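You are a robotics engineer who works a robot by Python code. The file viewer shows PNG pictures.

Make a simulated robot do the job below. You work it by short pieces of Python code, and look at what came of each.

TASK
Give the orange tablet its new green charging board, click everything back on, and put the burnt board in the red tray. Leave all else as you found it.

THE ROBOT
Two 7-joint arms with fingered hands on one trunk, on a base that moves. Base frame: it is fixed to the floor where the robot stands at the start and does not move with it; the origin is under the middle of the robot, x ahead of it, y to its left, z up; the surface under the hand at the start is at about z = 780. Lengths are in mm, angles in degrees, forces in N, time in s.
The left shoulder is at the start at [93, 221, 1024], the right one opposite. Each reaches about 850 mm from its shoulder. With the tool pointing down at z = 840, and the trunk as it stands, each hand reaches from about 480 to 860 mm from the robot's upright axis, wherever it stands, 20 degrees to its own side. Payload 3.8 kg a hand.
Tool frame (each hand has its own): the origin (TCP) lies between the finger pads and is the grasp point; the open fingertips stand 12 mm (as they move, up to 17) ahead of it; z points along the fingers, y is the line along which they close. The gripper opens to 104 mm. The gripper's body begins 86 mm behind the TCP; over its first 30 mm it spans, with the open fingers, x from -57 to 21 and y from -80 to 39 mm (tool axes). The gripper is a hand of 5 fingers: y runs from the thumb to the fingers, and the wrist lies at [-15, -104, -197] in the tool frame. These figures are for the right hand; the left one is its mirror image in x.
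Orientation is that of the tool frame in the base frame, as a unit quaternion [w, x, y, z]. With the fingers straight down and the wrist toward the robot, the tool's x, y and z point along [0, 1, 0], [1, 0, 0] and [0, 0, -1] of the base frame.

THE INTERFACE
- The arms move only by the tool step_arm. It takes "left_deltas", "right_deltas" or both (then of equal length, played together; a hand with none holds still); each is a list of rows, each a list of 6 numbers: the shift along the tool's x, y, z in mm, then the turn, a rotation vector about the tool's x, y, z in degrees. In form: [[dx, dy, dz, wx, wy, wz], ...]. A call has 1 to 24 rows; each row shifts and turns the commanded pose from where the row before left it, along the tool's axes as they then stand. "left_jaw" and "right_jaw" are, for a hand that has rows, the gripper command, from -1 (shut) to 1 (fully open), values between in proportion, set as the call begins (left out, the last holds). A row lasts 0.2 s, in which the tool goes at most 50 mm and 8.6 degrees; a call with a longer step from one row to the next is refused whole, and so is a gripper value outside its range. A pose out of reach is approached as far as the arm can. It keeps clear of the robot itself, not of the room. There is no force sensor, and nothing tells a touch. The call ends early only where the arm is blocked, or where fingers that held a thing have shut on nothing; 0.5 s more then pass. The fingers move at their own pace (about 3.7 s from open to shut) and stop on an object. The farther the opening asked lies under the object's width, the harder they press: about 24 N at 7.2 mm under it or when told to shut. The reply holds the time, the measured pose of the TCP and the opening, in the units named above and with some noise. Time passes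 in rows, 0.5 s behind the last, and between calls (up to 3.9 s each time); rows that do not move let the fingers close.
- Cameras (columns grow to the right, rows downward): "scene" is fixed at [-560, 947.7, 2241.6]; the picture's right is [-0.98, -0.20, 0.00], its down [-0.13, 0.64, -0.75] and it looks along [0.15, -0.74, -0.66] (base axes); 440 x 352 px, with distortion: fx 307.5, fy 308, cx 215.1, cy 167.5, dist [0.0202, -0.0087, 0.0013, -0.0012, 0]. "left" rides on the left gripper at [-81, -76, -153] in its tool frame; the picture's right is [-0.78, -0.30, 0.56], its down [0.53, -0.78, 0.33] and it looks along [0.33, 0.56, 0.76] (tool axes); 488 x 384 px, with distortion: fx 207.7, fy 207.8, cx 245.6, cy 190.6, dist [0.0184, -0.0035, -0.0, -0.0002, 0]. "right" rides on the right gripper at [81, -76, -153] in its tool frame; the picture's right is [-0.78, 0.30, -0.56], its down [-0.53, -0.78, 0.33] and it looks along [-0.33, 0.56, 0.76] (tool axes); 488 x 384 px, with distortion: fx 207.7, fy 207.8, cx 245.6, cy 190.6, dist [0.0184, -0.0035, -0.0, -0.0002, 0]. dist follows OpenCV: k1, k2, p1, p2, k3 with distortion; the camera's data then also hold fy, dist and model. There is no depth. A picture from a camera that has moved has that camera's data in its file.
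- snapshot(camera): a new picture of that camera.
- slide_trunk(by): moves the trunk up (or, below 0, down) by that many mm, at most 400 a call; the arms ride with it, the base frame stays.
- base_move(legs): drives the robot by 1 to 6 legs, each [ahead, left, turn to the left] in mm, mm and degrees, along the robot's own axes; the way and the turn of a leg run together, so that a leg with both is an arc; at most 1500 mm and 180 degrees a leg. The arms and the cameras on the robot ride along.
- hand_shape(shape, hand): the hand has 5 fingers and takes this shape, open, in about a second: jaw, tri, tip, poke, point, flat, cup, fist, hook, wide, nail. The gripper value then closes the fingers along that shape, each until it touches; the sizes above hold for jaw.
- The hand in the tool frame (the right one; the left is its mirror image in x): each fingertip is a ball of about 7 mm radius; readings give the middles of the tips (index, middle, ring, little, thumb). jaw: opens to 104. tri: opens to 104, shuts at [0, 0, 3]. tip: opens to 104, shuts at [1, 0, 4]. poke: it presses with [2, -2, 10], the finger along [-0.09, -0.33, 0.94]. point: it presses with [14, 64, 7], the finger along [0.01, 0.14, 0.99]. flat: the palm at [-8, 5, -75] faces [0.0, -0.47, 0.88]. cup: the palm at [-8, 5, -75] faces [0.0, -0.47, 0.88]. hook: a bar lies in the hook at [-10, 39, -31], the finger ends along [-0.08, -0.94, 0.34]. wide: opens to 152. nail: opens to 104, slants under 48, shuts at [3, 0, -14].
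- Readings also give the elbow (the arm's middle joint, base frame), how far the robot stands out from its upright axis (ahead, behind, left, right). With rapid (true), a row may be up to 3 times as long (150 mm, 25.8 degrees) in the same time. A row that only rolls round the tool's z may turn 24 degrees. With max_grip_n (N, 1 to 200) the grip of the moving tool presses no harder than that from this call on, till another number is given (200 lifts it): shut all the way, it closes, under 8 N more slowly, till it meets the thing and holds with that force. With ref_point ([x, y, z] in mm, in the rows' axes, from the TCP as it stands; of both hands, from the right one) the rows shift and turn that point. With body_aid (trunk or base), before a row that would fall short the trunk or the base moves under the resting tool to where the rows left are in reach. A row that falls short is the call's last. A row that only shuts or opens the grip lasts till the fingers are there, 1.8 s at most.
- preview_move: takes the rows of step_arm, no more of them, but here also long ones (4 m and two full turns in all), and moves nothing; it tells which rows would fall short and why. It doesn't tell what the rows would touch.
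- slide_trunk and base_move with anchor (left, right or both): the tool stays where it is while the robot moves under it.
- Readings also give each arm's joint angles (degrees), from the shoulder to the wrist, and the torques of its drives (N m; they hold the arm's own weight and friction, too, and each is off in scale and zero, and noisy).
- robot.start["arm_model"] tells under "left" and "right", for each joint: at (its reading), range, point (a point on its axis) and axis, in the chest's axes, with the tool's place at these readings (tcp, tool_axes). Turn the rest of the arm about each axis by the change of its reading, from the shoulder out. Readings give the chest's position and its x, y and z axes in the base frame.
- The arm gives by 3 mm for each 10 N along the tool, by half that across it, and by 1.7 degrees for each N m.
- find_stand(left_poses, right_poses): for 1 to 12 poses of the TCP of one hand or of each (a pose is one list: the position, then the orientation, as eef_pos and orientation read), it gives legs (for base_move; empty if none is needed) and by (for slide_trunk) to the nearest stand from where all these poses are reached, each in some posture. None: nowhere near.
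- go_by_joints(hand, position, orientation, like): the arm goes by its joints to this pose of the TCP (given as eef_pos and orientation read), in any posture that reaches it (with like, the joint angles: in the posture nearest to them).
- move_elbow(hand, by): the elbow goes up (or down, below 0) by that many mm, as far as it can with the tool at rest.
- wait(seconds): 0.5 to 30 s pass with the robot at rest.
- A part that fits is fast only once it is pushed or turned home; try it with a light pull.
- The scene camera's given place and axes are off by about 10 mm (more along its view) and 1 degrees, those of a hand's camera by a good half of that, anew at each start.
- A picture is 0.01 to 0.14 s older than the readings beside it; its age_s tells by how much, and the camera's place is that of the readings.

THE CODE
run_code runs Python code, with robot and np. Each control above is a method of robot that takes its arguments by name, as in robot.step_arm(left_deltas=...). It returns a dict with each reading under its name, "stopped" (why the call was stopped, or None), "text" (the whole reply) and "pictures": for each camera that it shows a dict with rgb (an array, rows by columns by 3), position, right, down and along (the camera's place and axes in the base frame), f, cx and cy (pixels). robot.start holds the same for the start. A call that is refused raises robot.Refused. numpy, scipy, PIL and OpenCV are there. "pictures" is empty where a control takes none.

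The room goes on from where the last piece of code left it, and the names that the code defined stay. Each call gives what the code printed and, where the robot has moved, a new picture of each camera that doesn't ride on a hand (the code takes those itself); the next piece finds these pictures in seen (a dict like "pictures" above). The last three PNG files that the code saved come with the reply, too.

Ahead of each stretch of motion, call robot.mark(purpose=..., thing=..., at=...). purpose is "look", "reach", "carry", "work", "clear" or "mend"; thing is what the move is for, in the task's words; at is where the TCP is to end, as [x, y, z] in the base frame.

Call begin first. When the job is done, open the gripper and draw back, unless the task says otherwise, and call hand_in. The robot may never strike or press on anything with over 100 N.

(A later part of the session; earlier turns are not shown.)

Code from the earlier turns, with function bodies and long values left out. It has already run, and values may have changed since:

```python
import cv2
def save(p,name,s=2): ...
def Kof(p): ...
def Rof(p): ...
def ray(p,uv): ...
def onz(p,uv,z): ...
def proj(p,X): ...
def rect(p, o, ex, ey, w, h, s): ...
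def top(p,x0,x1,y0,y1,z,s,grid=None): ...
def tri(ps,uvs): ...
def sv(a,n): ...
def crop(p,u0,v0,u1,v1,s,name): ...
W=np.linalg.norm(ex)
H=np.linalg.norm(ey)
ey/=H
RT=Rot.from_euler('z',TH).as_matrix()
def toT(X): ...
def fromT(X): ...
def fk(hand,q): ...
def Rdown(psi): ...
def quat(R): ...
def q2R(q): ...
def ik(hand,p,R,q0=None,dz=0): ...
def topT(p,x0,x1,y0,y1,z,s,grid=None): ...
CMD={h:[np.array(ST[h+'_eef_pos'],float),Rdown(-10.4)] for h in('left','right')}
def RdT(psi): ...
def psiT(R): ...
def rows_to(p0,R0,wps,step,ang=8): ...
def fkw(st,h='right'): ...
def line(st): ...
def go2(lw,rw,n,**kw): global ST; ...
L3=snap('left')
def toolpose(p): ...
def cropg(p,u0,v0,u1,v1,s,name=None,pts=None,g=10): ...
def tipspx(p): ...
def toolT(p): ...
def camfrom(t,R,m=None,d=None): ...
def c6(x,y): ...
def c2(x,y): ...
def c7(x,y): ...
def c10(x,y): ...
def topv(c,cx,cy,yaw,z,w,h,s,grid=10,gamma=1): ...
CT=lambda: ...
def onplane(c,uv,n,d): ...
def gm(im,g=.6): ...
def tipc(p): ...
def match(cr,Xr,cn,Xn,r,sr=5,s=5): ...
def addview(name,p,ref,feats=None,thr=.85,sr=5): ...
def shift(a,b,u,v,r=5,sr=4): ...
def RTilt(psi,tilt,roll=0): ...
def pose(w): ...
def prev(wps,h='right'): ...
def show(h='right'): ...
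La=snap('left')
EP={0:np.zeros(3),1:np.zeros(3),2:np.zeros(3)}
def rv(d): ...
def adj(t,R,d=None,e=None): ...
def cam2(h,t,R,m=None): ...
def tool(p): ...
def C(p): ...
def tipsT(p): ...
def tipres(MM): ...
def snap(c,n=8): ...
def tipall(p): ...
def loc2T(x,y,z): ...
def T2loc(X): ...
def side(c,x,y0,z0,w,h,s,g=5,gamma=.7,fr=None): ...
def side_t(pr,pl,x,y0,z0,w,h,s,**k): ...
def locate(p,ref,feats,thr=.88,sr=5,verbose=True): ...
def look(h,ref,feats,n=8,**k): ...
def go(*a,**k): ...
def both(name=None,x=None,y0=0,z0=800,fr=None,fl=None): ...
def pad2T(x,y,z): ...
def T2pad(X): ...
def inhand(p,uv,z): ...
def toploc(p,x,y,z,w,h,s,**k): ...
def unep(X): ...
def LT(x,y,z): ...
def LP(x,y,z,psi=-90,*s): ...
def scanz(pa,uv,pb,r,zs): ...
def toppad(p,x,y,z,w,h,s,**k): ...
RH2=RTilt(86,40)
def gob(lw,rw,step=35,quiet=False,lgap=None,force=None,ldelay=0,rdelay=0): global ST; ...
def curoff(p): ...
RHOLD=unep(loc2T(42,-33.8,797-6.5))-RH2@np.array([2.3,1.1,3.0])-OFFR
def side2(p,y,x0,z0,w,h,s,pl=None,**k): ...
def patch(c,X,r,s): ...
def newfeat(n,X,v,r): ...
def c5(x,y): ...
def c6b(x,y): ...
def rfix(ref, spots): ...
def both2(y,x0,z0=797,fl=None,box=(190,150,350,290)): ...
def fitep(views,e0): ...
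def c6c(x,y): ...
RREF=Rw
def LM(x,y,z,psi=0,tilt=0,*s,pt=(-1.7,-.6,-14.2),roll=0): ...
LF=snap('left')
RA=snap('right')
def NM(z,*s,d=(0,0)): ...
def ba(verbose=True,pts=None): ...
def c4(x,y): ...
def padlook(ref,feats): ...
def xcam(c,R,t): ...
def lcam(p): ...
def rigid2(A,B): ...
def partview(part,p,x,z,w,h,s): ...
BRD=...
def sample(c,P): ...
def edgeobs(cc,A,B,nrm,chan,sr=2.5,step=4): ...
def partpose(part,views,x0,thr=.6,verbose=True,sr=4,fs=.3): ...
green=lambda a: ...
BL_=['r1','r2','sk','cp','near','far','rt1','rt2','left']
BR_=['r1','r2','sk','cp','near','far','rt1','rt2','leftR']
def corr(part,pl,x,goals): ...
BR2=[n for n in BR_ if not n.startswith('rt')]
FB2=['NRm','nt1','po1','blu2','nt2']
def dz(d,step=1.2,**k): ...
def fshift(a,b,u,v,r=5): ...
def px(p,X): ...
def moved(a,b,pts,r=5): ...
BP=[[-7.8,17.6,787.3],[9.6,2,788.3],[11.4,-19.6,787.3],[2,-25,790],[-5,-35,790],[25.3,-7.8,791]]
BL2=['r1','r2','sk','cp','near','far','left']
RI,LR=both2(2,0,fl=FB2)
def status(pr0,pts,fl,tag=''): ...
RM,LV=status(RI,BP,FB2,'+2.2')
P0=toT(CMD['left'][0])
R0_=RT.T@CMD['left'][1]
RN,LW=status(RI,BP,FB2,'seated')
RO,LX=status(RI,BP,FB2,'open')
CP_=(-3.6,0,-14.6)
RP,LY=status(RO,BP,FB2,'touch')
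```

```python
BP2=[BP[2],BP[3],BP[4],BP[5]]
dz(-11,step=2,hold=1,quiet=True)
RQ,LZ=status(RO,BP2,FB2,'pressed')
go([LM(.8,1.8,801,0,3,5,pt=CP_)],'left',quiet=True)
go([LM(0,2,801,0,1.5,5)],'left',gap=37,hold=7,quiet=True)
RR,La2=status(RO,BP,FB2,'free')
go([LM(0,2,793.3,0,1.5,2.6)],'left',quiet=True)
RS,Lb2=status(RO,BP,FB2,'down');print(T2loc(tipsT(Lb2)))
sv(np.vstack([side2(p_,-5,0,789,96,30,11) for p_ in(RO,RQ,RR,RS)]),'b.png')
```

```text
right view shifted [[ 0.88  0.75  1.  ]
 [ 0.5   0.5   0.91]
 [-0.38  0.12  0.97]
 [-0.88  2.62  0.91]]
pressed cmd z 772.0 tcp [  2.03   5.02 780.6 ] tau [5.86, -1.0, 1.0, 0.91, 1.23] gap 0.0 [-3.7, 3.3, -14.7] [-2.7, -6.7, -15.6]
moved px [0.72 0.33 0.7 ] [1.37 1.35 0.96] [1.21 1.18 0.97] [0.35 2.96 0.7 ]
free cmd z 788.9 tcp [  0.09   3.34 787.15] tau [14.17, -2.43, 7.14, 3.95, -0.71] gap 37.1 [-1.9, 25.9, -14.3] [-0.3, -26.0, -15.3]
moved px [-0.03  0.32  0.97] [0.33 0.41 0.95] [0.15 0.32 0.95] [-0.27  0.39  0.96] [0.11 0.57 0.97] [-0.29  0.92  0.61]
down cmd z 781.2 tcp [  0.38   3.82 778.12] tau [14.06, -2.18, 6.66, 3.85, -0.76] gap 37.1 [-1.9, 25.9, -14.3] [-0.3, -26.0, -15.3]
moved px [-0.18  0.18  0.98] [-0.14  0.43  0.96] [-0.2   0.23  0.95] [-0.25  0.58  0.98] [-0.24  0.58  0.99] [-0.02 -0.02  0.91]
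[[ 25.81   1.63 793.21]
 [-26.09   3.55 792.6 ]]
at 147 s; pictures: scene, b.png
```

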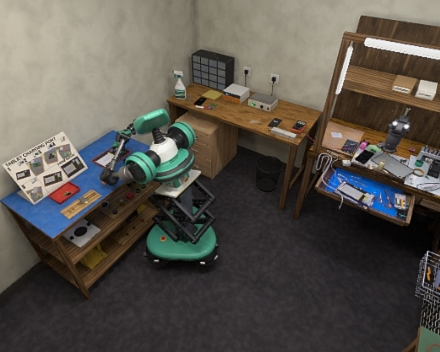

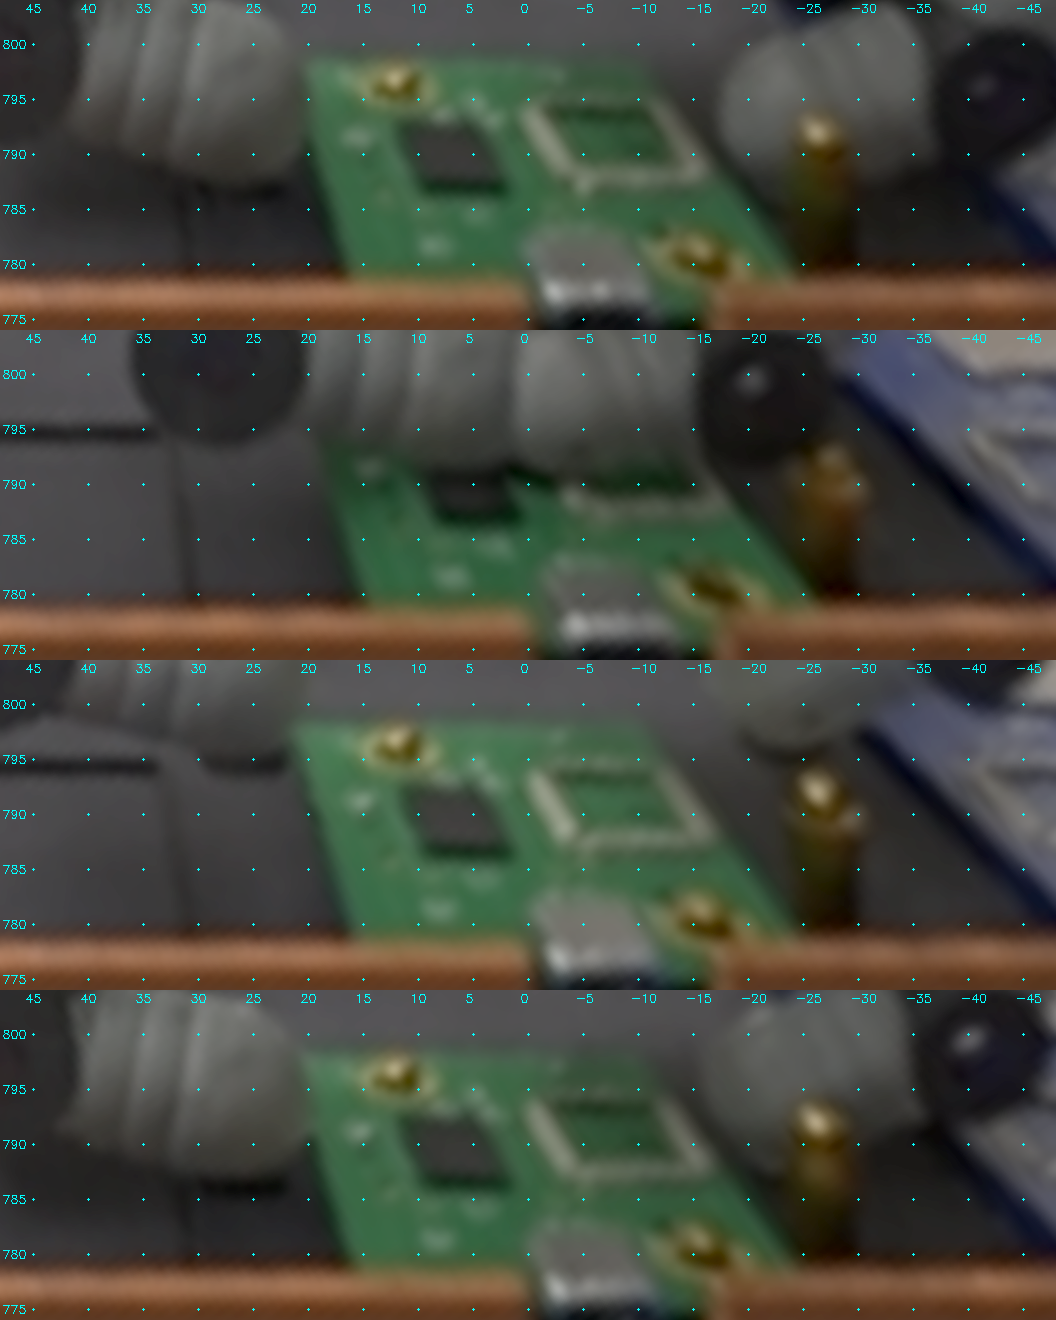

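```python
dz(0,gap=24,force=6,quiet=True)
RT_,Lc2=status(RS,BP,FB2,'gripped')
dz(1.3,quiet=True)
RU,Ld2=status(RS,BP,FB2,'+1.3')
sv(np.vstack([side2(p_,-5,0,789,96,30,11) for p_ in(RS,RT_,RU)]),'b.png')
```

```text
gripped cmd z 781.2 tcp [  0.58   3.93 778.  ] tau [13.99, -3.31, 6.71, 4.15, -0.56] gap 30.6 [-2.0, 22.5, -14.8] [-2.3, -24.5, -16.0]
moved px [-0.06 -0.08  0.98] [ 0.02 -0.07  0.97] [-0.08 -0.15  0.99] [-0.04 -0.31  0.96] [-0.01 -0.27  0.99] [-0.13 -0.11  0.97]
+1.3 cmd z 782.5 tcp [  0.85   3.5  780.07] tau [14.58, -4.01, 7.12, 4.34, -0.54] gap 29.7 [-2.0, 22.5, -14.8] [-2.3, -24.5, -16.0]
moved px [ 0.42 -0.15  0.88] [ 0.97 -1.33  0.88] [ 1.71 -2.43  0.74] [ 1.99 -2.99  0.81] [ 2.75 -2.86  0.91] [0.18 0.11 0.92]
at 149 s; pictures: scene, b.png
```

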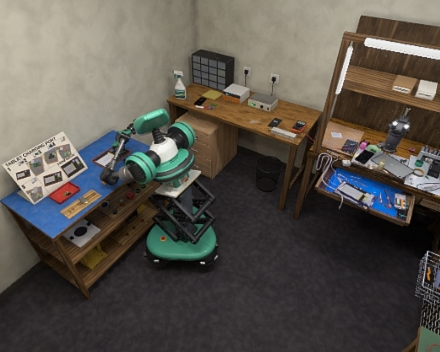

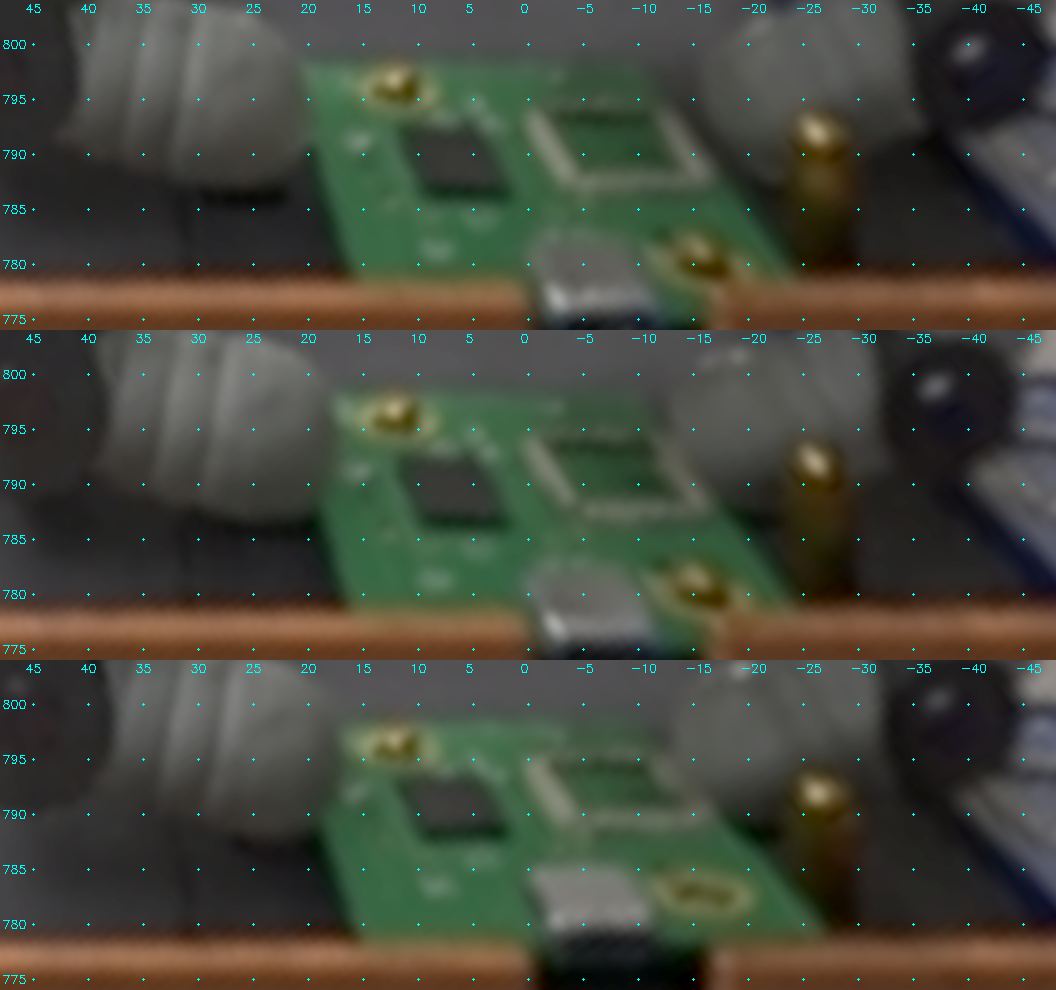

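```python
for k in range(3):
    dz(1.0,quiet=True,**({'force':12,'gap':21} if k==0 else {}))
    RV,Le2=status(RS,BP,FB2,'+%d'%(k+1))
    if fshift(RS,RV,*px(RS,BP[0]))[1]<-1.3: break
sv(np.vstack([side2(p_,-5,0,789,96,30,11) for p_ in(RU,RV)]),'b.png')
```

```text
+1 cmd z 783.5 tcp [  1.25   3.57 780.55] tau [14.5, -3.74, 7.11, 4.9, -0.54] gap 28.9 [-1.8, 21.6, -13.7] [-0.4, -25.1, -14.3]
moved px [ 0.75 -0.34  0.76] [ 1.54 -1.6   0.86] [ 2.31 -3.2   0.74] [ 5.73 -2.28  0.77] [ 3.19 -3.98  0.91] [0.32 0.1  0.91]
+2 cmd z 784.5 tcp [  1.43   3.4  781.78] tau [15.07, -4.61, 7.2, 4.64, -0.5] gap 28.8 [-1.7, 21.1, -13.1] [-0.4, -25.1, -14.3]
moved px [ 1.88 -0.25  0.64] [ 1.94 -2.33  0.87] [ 2.67 -3.85  0.67] [ 3.53 -4.36  0.8 ] [ 3.61 -4.46  0.93] [0.5  0.19 0.83]
+3 cmd z 785.5 tcp [  1.28   3.71 782.23] tau [15.12, -3.82, 7.05, 4.39, -0.48] gap 28.5 [-1.7, 21.1, -13.1] [-1.2, -24.5, -14.4]
moved px [ 1.92 -1.18  0.67] [ 2.2  -3.15  0.86] [ 3.29 -4.92  0.67] [ 3.93 -5.34  0.79] [ 3.88 -5.5   0.93] [0.63 0.29 0.74]
at 150 s; pictures: scene, b.png
```

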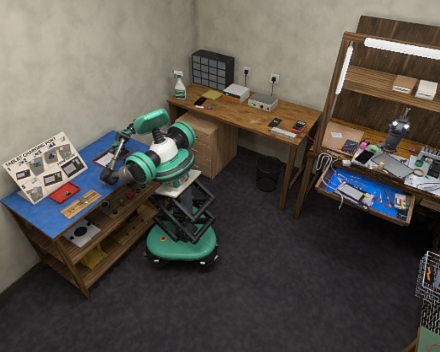

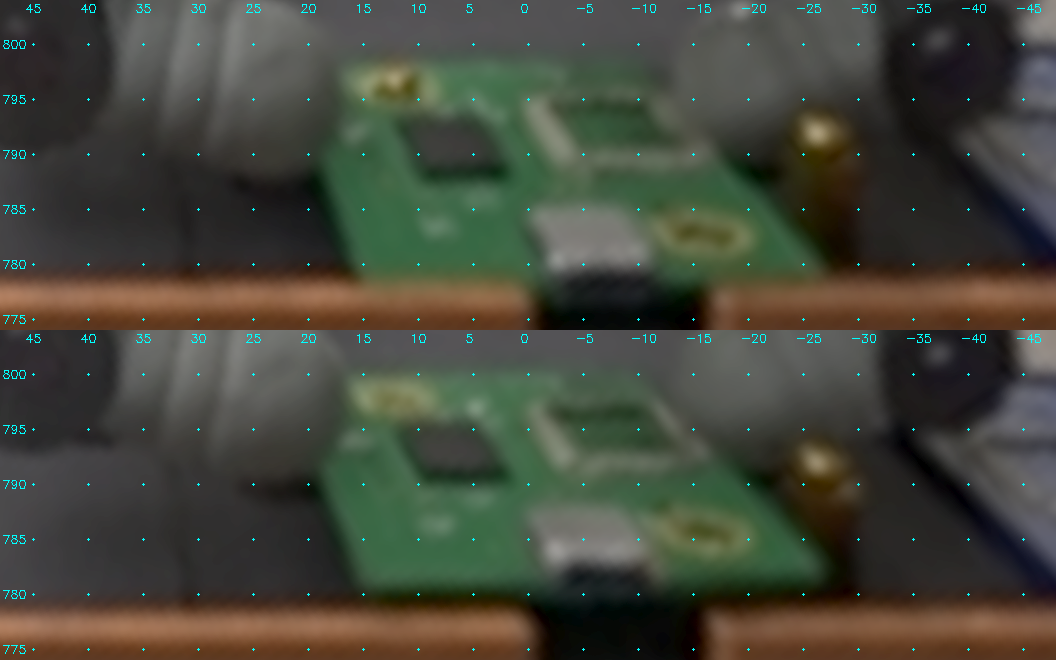

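```python
pBR=np.array([809.,-237.5,780.5]);pex=np.array([0,-1.,0]);pey=toT(ey);pey[1]=0;pey/=np.linalg.norm(pey)
PW,PH=W*.945,H*.945;pO=pBR-pex*PW-pey*PH
def poster(p,u0,v0,w,h,s): return rect(C(p),pO+pex*u0+pey*v0,pex,pey,w,h,s)
sv(np.vstack([poster(L3,90,25,330,155,4),poster(La,90,25,330,155,4)]),'a.png')
sv(np.vstack([poster(LF,0,25,420,290,3)]),'b.png')
xb=partpose(BRD,[(Le2,BL_),(RV,BR_)],[0,0,3.5,-4,-1,0])
```

```text
part offset [-0.52 -0.35  3.21] rot [-2.38 -2.9   1.02] sd [0.15 0.17 0.17 0.29 0.56 0.39]
    l:r1 0.65[0.  0.1] l:r2 0.96[-0.3 -0.3] l:sk 0.78[-0.5 -0.4] l:cp 0.93[-0.5 -0.1] r:r2 0.75[-0.2  0.4] r:sk 0.64[0.3 0.1] r:cp 0.81[ 0.2 -0.5] l:near n5 -0.16/0.13 l:far n4 -0.13/0.15 l:rt1 n3 0.29/0.26 l:rt2 n2 -0.11/0.10 l:left n5 -0.06/0.28 r:near n5 0.10/0.07 r:far n4 -0.84/0.11 r:rt1 n3 -0.03/0.25 r:rt2 n2 -0.95/0.30 r:leftR n6 -0.21/0.52
at 150 s; pictures: a.png, b.png
```

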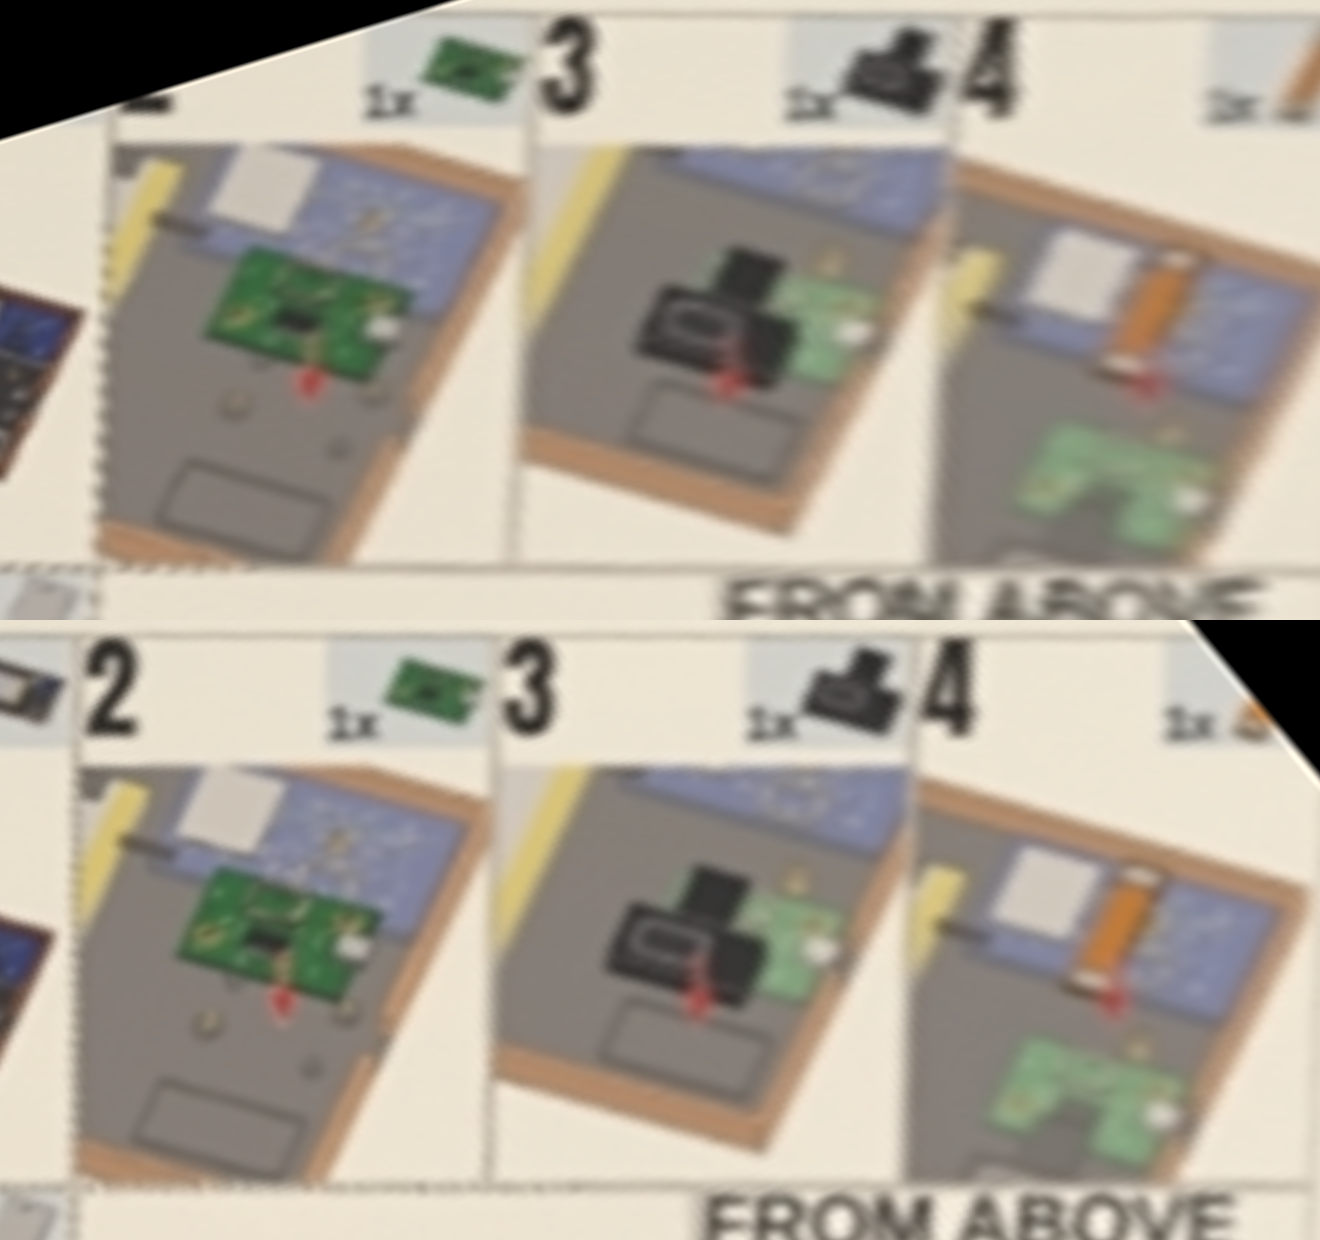

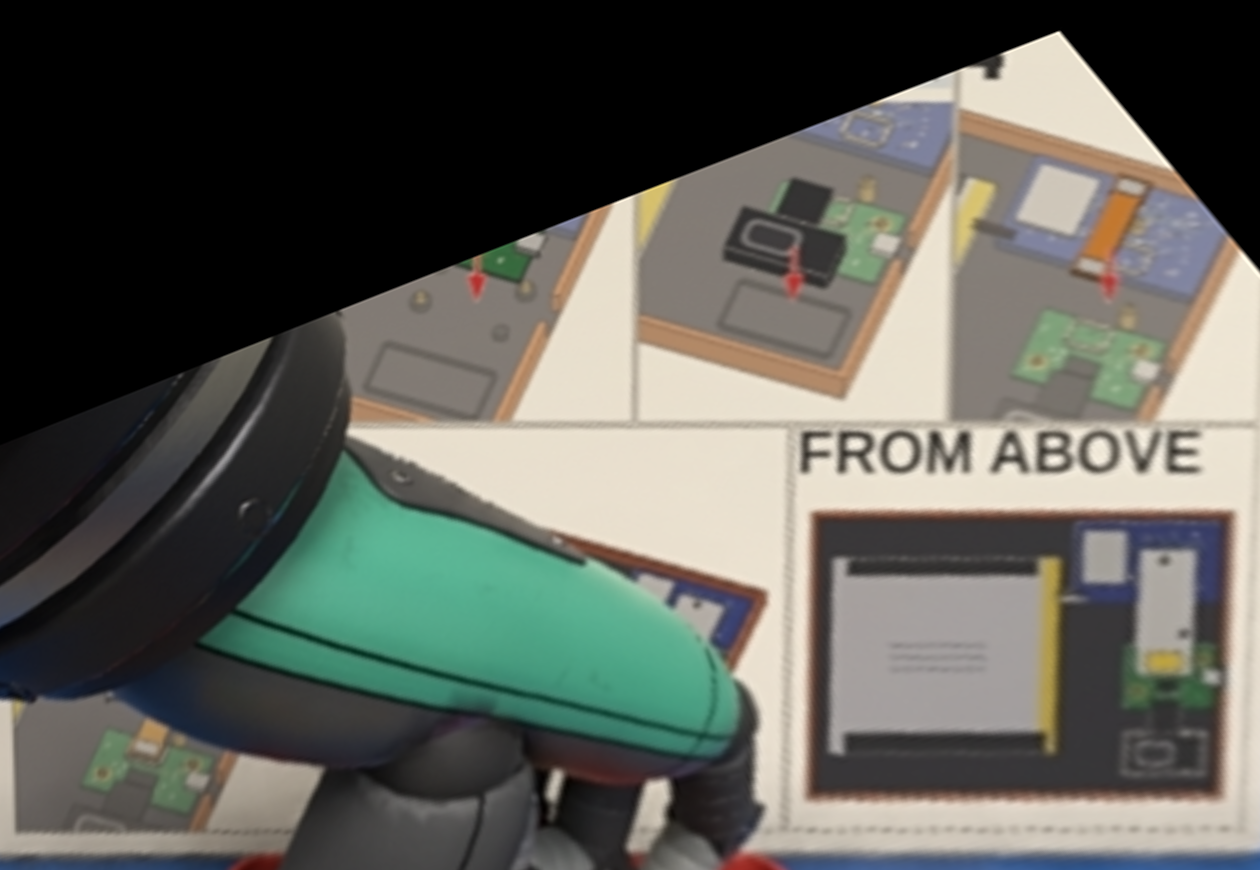

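```python
go(corr(BRD,Le2,xb,[(-.3,-.2,24,-1,-2.4,.5,7),(0,0,8,.6,-1.8,0,8),(0,0,4,.6,-1.8,0,2)]),'left',ang=3)
RW,Lf2=both2(2,0,fl=FB2)
xb=partpose(BRD,[(Lf2,BL2),(RW,BR2)],[0,0,4,0,-1.5,0])
```

```text
t 152.3 left pos [ 749.95 -500.83  783.9 ] cmd [ 751.97 -501.53  786.5 ] rot err [-0.34  0.23 -0.1 ] gap 29.1 tips [-2.5, 22.1, -12.8] [-2.0, -22.7, -14.6]
   q [76.0, 11.7, -63.8, 95.4, 23.7, -95.7, 60.1] tau [14.09, -2.08, 7.25, 3.96, -0.71, 0.34, -0.06]
left loc ['NRm', 'nt1', 'po1', 'blu2', 'nt2'] rms 0.27 d [ 0.8  -1.69 -0.11 -0.04  0.07 -0.15] 
    tcp [  0.79   3.95 783.79] tcp-cmd [ 9.09  0.41 -2.7 ] rot [ 0.17 -0.29 -3.14] tips [ 22.68   0.33 796.68 -22.12   1.57 798.  ]
part offset [-0.62 -1.38  5.41] rot [-0.17 -1.08  1.04] sd [0.24 0.33 0.35 0.51 0.75 0.51]
    l:r1 0.81[0.  0.2] l:r2 0.94[-0.3 -0.4] l:sk 0.69[-0.5 -0.5] l:cp 0.94[-0.4 -0.2] r:r2 0.80[0.1 0.1] r:cp 0.82[ 0.1 -0.8] l:near n5 -0.18/0.12 l:far n4 0.03/0.12 l:left n5 -0.14/0.28 r:near n5 0.24/0.10 r:far n4 -0.58/0.08 r:leftR n6 -0.19/0.57
at 152 s; pictures: scene, a.png
```

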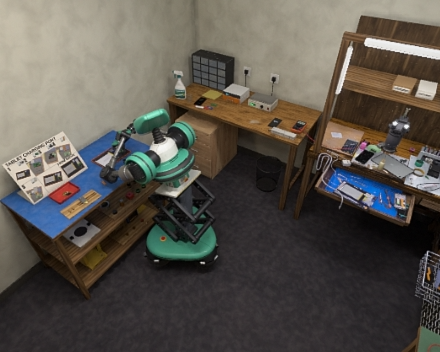

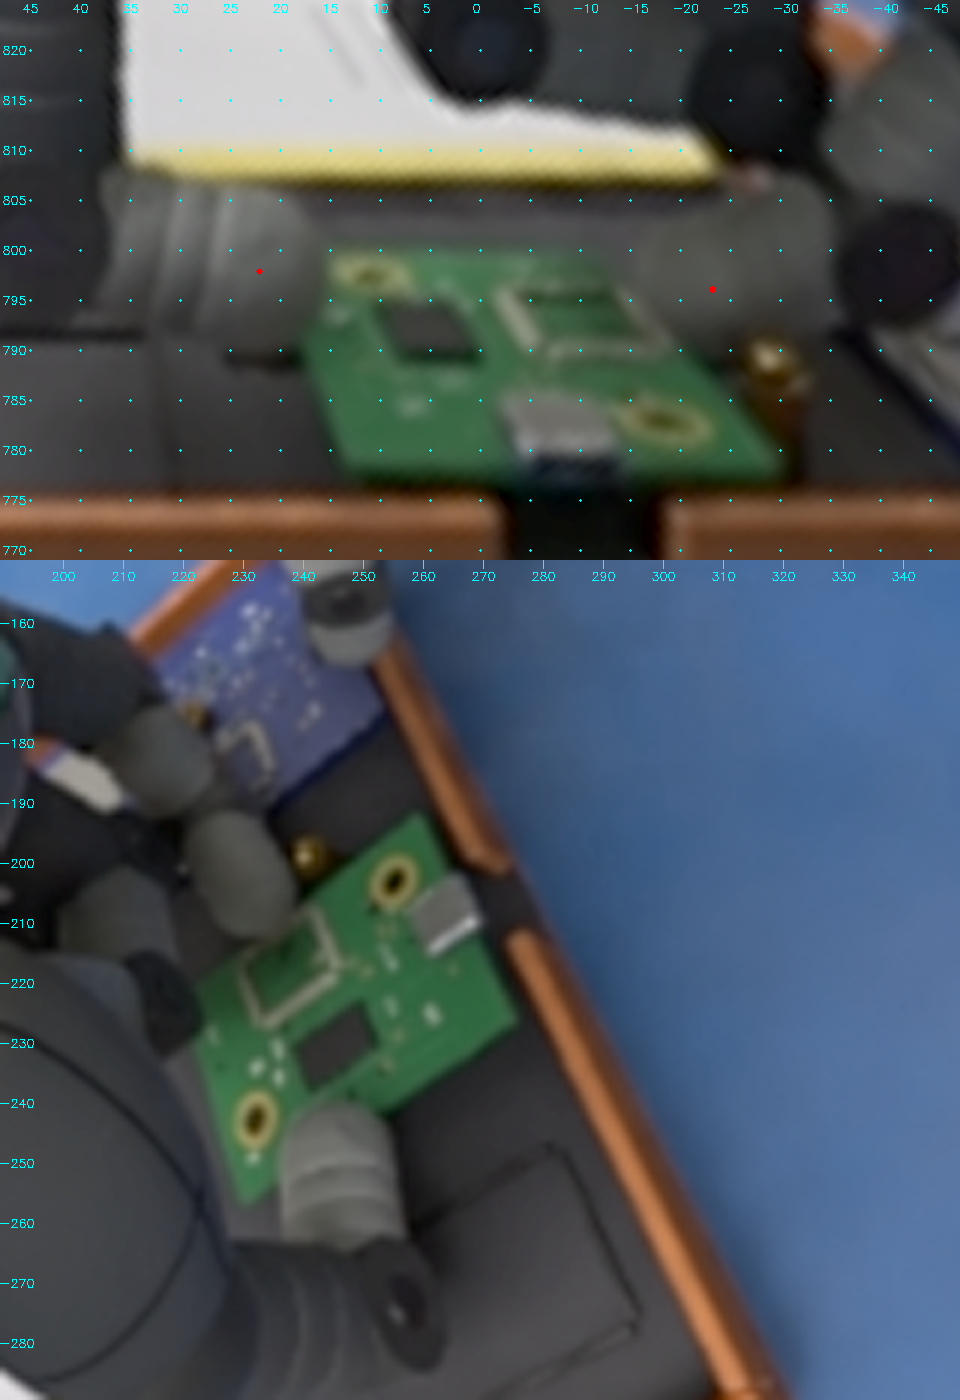

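```python
go(corr(BRD,Lf2,xb,[(-.3,-.1,4.2,.5,-1.5,.2,1),(-.3,-.1,-.8,.5,-1.5,.2,1)]),'left',ang=3)
RX,Lg2=both2(2,0,fl=FB2);moved(RO,RX,BP)
xb=partpose(BRD,[(Lg2,BL2),(RX,BR2)],[0,0,0,0,-1.5,0])
if xb[2]<.8:
    dz(0,gap=38,quiet=True)
    RY,Lh2=status(RO,BP,FB2,'open')
    xb=partpose(BRD,[(Lh2,BL2),(RY,BR2)],[0,0,0,0,-1.5,0])
    go([LM(0,2.2,800,0,1,4),LM(2,0,828,0,8,14)],'left',quiet=True)
    ST=robot.hand_shape(shape='poke',hand='left')
    PKL=(-2,1.2,2.9)
    go([LM(11.5,-12.3,802,0,12,3,pt=PKL)],'left')
    RZ,Li2=both2(-12,0,fl=FB2);moved(RO,RZ,BP)
```

```text
t 154.1 left pos [ 752.42 -500.78  778.1 ] cmd [ 752.46 -500.17  780.36] rot err [-0.15  0.34 -0.15] gap 29.5 tips [-2.6, 22.7, -13.6] [-3.7, -24.2, -15.2]
   q [75.6, 12.1, -64.3, 95.4, 23.3, -94.8, 59.3] tau [13.65, -1.47, 6.43, 2.8, -0.63, 0.02, -0.12]
left loc ['NRm', 'po1', 'blu2', 'nt2'] rms 0.33 d [-0.74  0.25 -0.46  0.04  0.01 -0.34] 
    tcp [  1.68   5.96 777.64] tcp-cmd [ 9.64  1.   -2.72] rot [ 0.36 -0.18 -3.26] tips [ 24.03   1.6  791.39 -22.91   2.07 792.15]
moved px [0.93 0.09 0.85] [1.56 0.7  0.89] [ 0.54 -0.08  0.92] [ 0.56 -0.25  0.96] [0.95 0.01 0.98] [ 0.47 -0.24  0.89]
part offset [ 0.19  0.23 -0.47] rot [ 1.9  -2.1   0.59] sd [0.23 0.33 0.34 0.59 0.77 0.56]
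    l:r1 0.70[-0.1  0.1] l:r2 0.68[-0.3 -0.7] l:sk 0.65[-0.5 -0.7] l:cp 0.94[-0.4 -0.3] r:r2 0.64[-0.6  0.3] r:cp 0.83[-0.2 -0.2] l:near n5 -0.21/0.04 l:far n4 0.14/0.08 l:left n5 -0.04/0.30 r:near n4 0.56/0.09 r:far n3 -1.21/0.00 r:leftR n5 -0.16/0.45
right view shifted [[-0.12  0.12  1.  ]
 [ 0.12  0.    0.9 ]
 [-0.5  -0.25  0.98]
 [-1.62  1.88  0.92]]
open cmd z 780.4 tcp [  1.84   6.66 776.92] tau [14.32, -2.97, 6.99, 3.83, -0.7] gap 39.1 [-1.8, 25.7, -14.0] [-1.8, -28.5, -15.2]
moved px [0.77 0.12 0.92] [1.49 0.7  0.94] [ 0.57 -0.05  0.89] [0.75 0.05 0.97] [1.21 0.22 0.98] [0.57 0.08 0.96]
part offset [ 0.63  0.52 -0.47] rot [ 1.85 -2.31  0.92] sd [0.23 0.36 0.34 0.54 0.88 0.52]
    l:r1 0.69[-0.1  0.1] l:sk 0.80[-0.6 -0.8] l:cp 0.90[-0.4 -0. ] r:r2 0.68[-0.3  0.2] r:sk 0.64[0.  0.2] r:cp 0.82[-0.2 -0.4] l:near n5 -0.27/0.05 l:far n4 0.23/0.11 l:left n5 -0.12/0.32 r:near n4 0.52/0.23 r:far n3 -0.82/0.08 r:leftR n5 -0.11/0.48
t 159.9 left pos [ 760.22 -514.65  805.5 ] cmd [ 760.05 -516.42  806.69] rot err [-0.16  0.12 -0.03] gap 0.1 tips [-2.4, -0.1, 3.1] [-5.9, -2.3, -40.7]
   q [75.9, 13.1, -66.6, 100.8, 14.5, -91.8, 66.4] tau [13.87, -2.88, 7.1, 3.94, -0.94, 0.5, -0.03]
right view shifted [[-0.5  -0.62  1.  ]
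 [ 0.12 -0.75  0.81]
 [ 0.25 -0.25  0.97]
 [-1.88  1.38  0.91]]
left loc ['NRm', 'nt2'] rms 0.10 d [ 0.16 -1.38 -1.76  0.02  0.07 -0.11] 
    tcp [ 10.64  -9.41 803.74] tcp-cmd [ 9.9   1.29 -2.95] rot [ 0.12 -0.1  -3.13] tips [ 11.19 -11.8  800.68  -0.15 -15.38 843.04]
moved px [0.54 0.32 0.81] [ 1.1  -0.04  0.72] [0.33 0.02 0.82] [ 0.77 -0.09  0.9 ] [ 0.89 -0.13  0.93] [1.16 2.55 0.73]
at 160 s; pictures: scene, a.png
```

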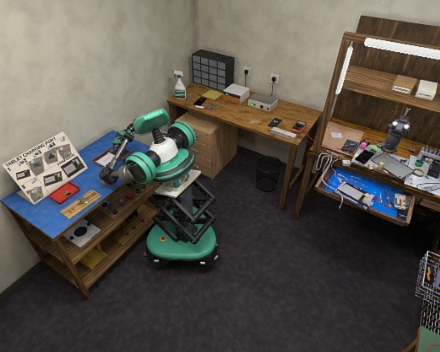

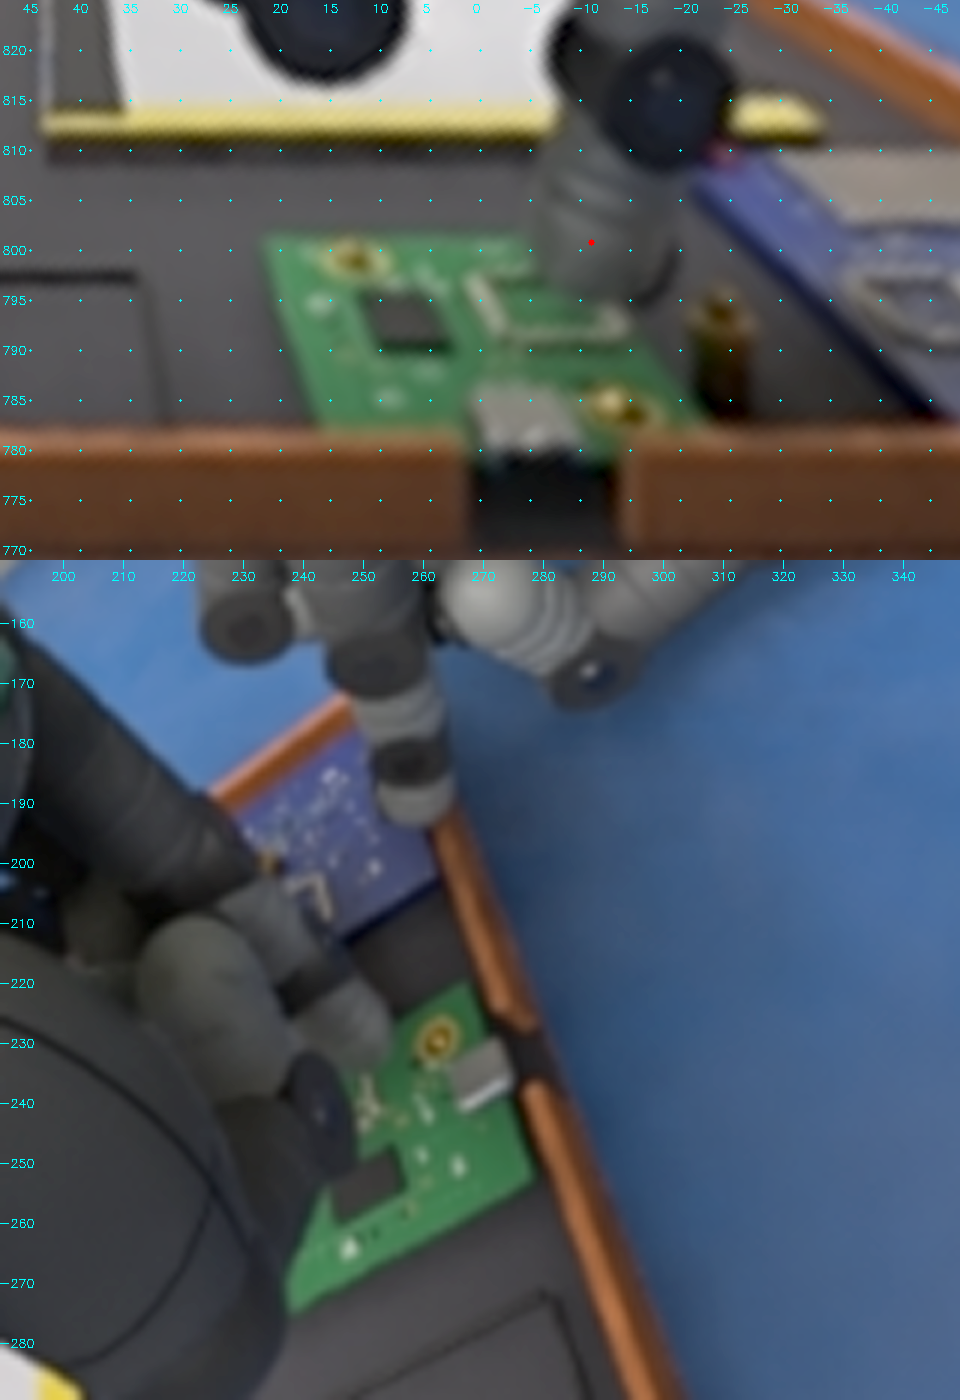

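```python
OFF=np.array([-.6,0,-2.5])
MP=[[-18,24,787.3],[-7.8,17.6,787.3],[-6,-3,788.3],[11.4,-19.6,787.3],[2,-25,790]];MTb=[[-5,-35,790],[-33,22,784],[-45,60,788],[10,-36,788]]
def raw():
    p=snap('right');p['st']=RREF['st'];p['d']=RREF['d'];p['ep']=RREF['ep'];return p
def rel(a,b,P,Q):
    A=np.array([fshift(a,b,*px(a,X),5) for X in P]);B=np.array([fshift(a,b,*px(a,X),5) for X in Q])
    c=lcam(a);u0,ux,uz=proj(c,[P[0],np.array(P[0])+AX,np.array(P[0])+[0,0,1]]);M=np.linalg.inv(np.c_[ux-u0,uz-u0])
    f=lambda A:' '.join('(%.2f %.2f%s)'%(*(M@r[:2]),'' if r[2]>.85 else '?') for r in A)
    print('  part',f(A),'| case',f(B),'tau',ST['left_joint torques'][:4])
AX=np.array([1,0,0])
Ra0=raw()
go([LM(10.6,-12.3,793,0,12,2.5,pt=PKL)],'left',quiet=True);Ra1=raw();rel(Ra0,Ra1,MP,MTb)
Rl_=[Ra1]
for k in range(3):
    dz(-5.3,step=1.8,quiet=True);Rl_.append(raw());rel(Ra0,Rl_[-1],MP,MTb)
show('left')
go([LM(10.6,-12.3,799,0,12,6,pt=PKL)],'left',quiet=True);Ra5=raw();rel(Ra0,Ra5,MP,MTb)
sv(np.vstack([side2(p_,-12,0,791,96,28,11) for p_ in(Ra0,Rl_[1],Rl_[3],Ra5)]),'b.png')
```

```text
part (0.23 0.35) (0.29 0.27) (0.31 0.04) (-0.08 -0.67?) (-0.05 -0.13) | case (0.46 0.11) (0.24 -0.05) (0.11 0.01) (0.46 -0.56) tau [12.52, -2.13, 6.04, 2.92]
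  part (0.50 0.27) (0.54 0.14) (0.59 -0.11) (0.17 -0.83?) (0.20 -0.46) | case (0.64 -0.21) (0.51 -0.27) (0.36 -0.15) (0.61 -0.72) tau [7.65, -1.21, 2.64, 1.98]
  part (0.92 0.99) (1.27 0.85) (1.31 0.52) (-2.68 -2.00?) (1.14 -0.15) | case (1.63 0.33) (0.98 -0.25) (0.73 -0.14) (1.04 -0.85) tau [3.65, -0.71, -0.21, 0.0]
  part (1.29 0.11) (1.36 0.35) (1.57 0.02) (-4.24 -1.96?) (0.70 -0.68) | case (1.45 -0.36) (1.49 -0.33) (1.06 -0.15) (1.36 -0.81) tau [0.42, 0.51, -2.3, -0.97]
t 164.2 left pos [ 757.94 -517.    795.8 ] cmd [ 759.15 -516.9   782.19] rot err [-1.47 -0.59 -0.16] gap 0.1 tips [-2.4, -0.8, 3.1] [-6.0, -4.1, -40.7]
   q [74.3, 13.6, -67.3, 101.1, 12.2, -90.0, 67.5] tau [0.42, 0.51, -2.3, -0.97, 2.87, -1.25, -0.39]
  part (0.01 -0.19) (0.00 -0.24) (0.03 -0.33) (0.14 -0.53) (-0.15 -0.31) | case (0.08 -0.10) (0.12 -0.24) (0.07 -0.10) (0.16 -0.40) tau [14.41, -3.25, 7.37, 3.9]
at 165 s; pictures: scene, b.png
```

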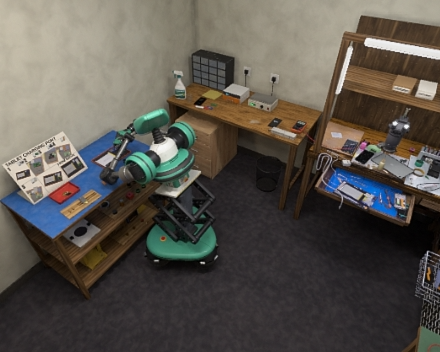

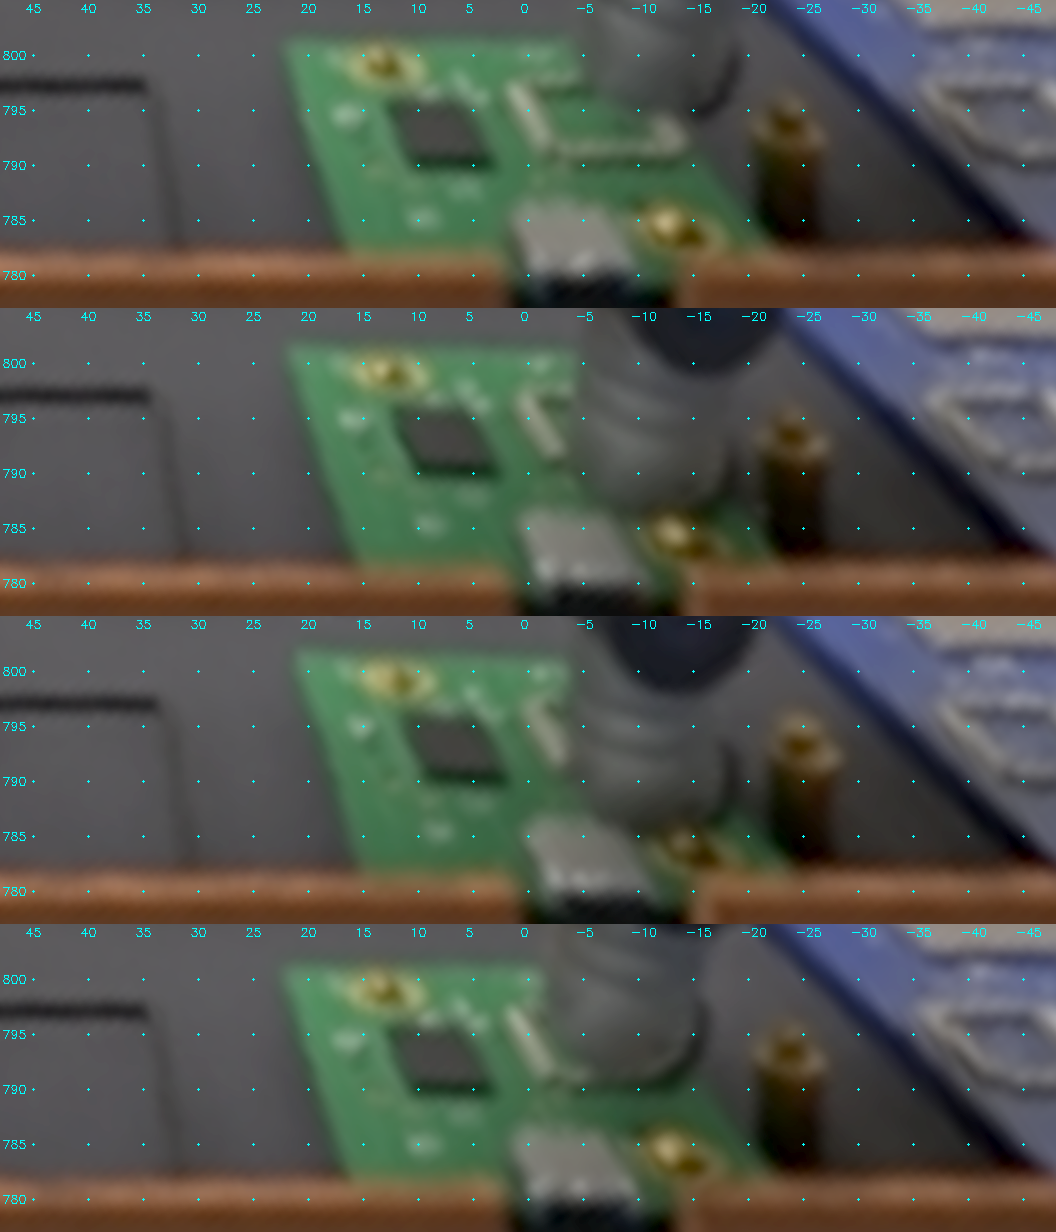

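```python
for xy in[(-5.5,10.5),(1,-1)]:
    go([LM(*xy,799,0,12,10,pt=PKL),LM(*xy,793,0,12,3,pt=PKL),LM(*xy,777.5,0,12,2.2,pt=PKL)],'left',quiet=True,hold=1)
    p_=raw();rel(Ra5,p_,MP,MTb);Rl_.append(p_)
    go([LM(*xy,799,0,12,7,pt=PKL)],'left',quiet=True)
Ra6=raw();rel(Ra5,Ra6,MP,MTb)
sv(np.vstack([side2(p_,-12,0,791,96,28,11) for p_ in(Ra5,Rl_[-2],Rl_[-1],Ra6)]),'b.png')
```

```text
part (0.82 1.65?) (7.06 6.13?) (-1.33 3.75?) (1.67 -0.15?) (2.50 -1.01) | case (2.01 -0.89) (1.42 -0.11) (1.06 -0.08) (1.65 -0.54) tau [2.03, 0.94, -1.77, -1.57]
  part (2.00 -0.40) (1.44 -0.08?) (2.09 -0.85?) (1.93 -0.07?) (3.62 -1.06) | case (2.56 -1.13) (1.69 -0.10) (1.13 -0.05) (1.83 -0.45) tau [0.55, 0.57, -2.41, -1.67]
  part (0.62 -0.11) (0.13 -0.07?) (0.56 -0.19?) (0.30 0.34?) (1.16 -0.52) | case (0.62 -0.50) (0.23 0.02) (0.15 0.14) (0.07 0.01) tau [13.47, -2.33, 7.25, 4.0]
at 175 s; pictures: scene, b.png
```

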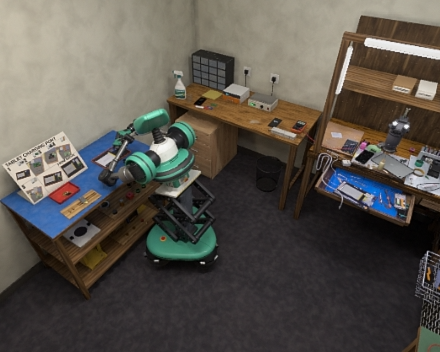

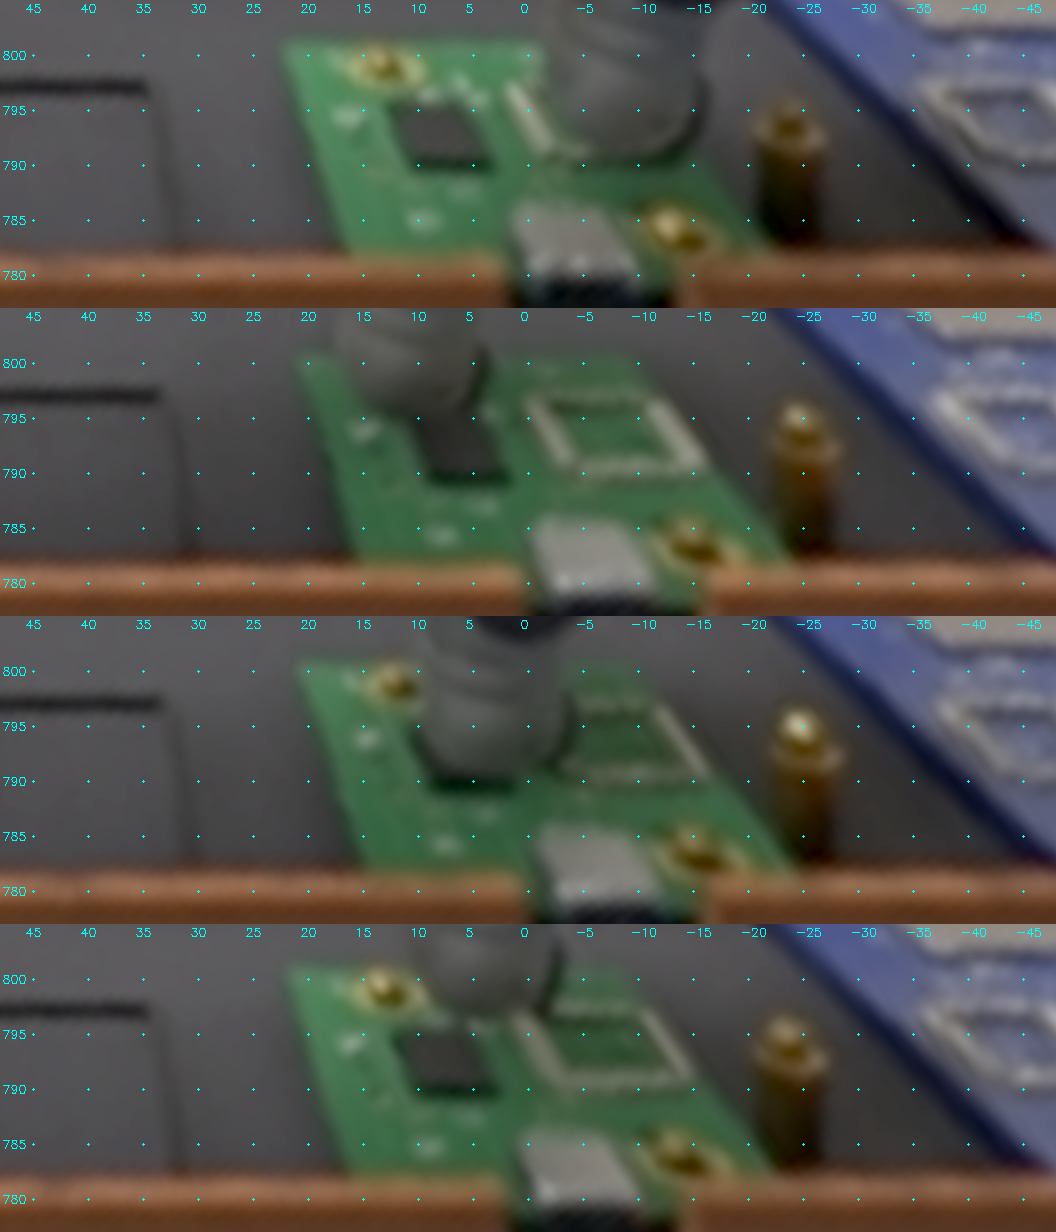

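```python
print('boss',onz(lcam(RA),[(202.8,197.2),(187,187.3)],786))
go([LM(0,2,828,0,2,14)],'left',quiet=True,other=(RHOLD+[0,0,12],RH2))
ST=robot.hand_shape(shape='nail',hand='left')
go([LM(0,2,827,0,1.5,1)],'left',gap=38,hold=8,quiet=True)
go([LM(0,2,801,0,1.5,4)],'left')
RSP=[(106,165,6),(184,208,4),(140,190,5)]
Lj2=snap('left');Rb0=snap('right')
EP[6]=EP[5].copy();ENOW=6;Lj2['ep']=6;Rb0['ep']=6
addview('Lj2',Lj2,['LB'],['NRm','nt1','po1','po2','blu','blu2','nt2'],.8)
addview('Rb0',Rb0,['Rw'],['NRr','nt1r','po1r','tx1'],.7)
ba(False,[]);REFL=['Lj2'];RREF=Rb0;print(T2loc(tipsT(Lj2)),T2loc(tipsT(Rb0)),curoff(Lj2))
xb=partpose(BRD,[(Lj2,BL2),(Rb0,BR2)],[0,0,0,0,-1.5,0])
sv(np.vstack([side2(Rb0,2,0,797,96,56,10,Lj2),gm(cropg(Lj2,190,150,350,290,6),.75)]),'a.png')
```

```text
boss [[ 10.83  14.35 786.  ]
 [ -8.21  15.56 786.  ]]
t 181.2 left pos [ 751.03 -502.66  787.3 ] cmd [ 751.53 -502.78  789.32] rot err [-0.31  0.46 -0.07] gap 38.3 tips [-1.2, 26.4, -14.2] [-2.8, -27.0, -14.8]
   q [75.3, 13.1, -63.1, 97.7, 23.5, -94.5, 62.3] tau [14.2, -2.2, 6.96, 4.05, -0.79, 0.45, -0.04]
Lj2 NRm 0.99 [-0.3  0. ]; nt1 x(0.78); po1 0.81 [-0.6 -0.3]; po2 0.84 [-0.4  0.8]; blu 0.92 [-0.5  0.4]; blu2 x(0.00); nt2 0.97 [-0.3  0.2]
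Rb0 NRr 1.00 [ 2.5 -0.8]; nt1r 0.92 [-0.4  1.8]; po1r 0.74 [-1.2  0.6]; tx1 x(0.00)
mount R [ 6.81  2.72  0.73 -0.32  0.29 -0.16] L [-2.2  -3.66 -7.89  0.62 -0.47  0.48] 
 EP {0: array([ 1.02, -0.77, -0.02]), 1: array([-0.13,  0.81, -0.02]), 2: array([0., 0., 0.]), 3: array([-1.39,  0.18, -0.25]), 4: array([-1.56, -0.15, -0.36]), 5: array([10.16,  0.91, -3.08]), 6: array([ 9.81,  0.09, -3.08])}
Rj [-0.36 -0.46 -0.3  -0.12  0.01 -0.08] rms 0.38 n 8 [('f1', [1.3, 0.1])]
LI [-1.42 -0.52 -0.04 -0.01 -0.02 -0.02] rms 0.28 n 8 [('re2', [-0.9, -0.2])]
Rb0 [-0.2  -0.21  0.81  0.01 -0.17  0.1 ] rms 0.65 n 3 [('nt1r', [0.2, -1.1])]
[[ 26.92   1.86 802.33]
 [-26.48   0.27 801.24]] [[ 54.23 -36.3  806.13]
 [ 48.17 -66.87 836.76]] [-0.3   0.32 -2.  ]
part offset [ 0.32 -1.38  0.62] rot [ 3.16 -1.93  0.98] sd [0.2  0.26 0.3  0.69 0.79 0.64]
    l:r1 0.75[-0.4 -0.2] l:r2 0.75[-0.  -0.6] l:sk 0.85[-0.3 -1.1] l:cp 0.92[-0.3 -0.6] r:r1 0.65[-0.8 -0. ] r:sk 0.76[-0.3  0.8] r:cp 0.83[-0.7 -0.1] l:near n5 -0.34/0.09 l:far n4 0.05/0.11 l:left n5 0.11/0.30 r:near n4 0.97/0.12 r:far n2 -1.46/0.10 r:leftR n6 -0.23/0.58
at 181 s; pictures: scene, a.png
```

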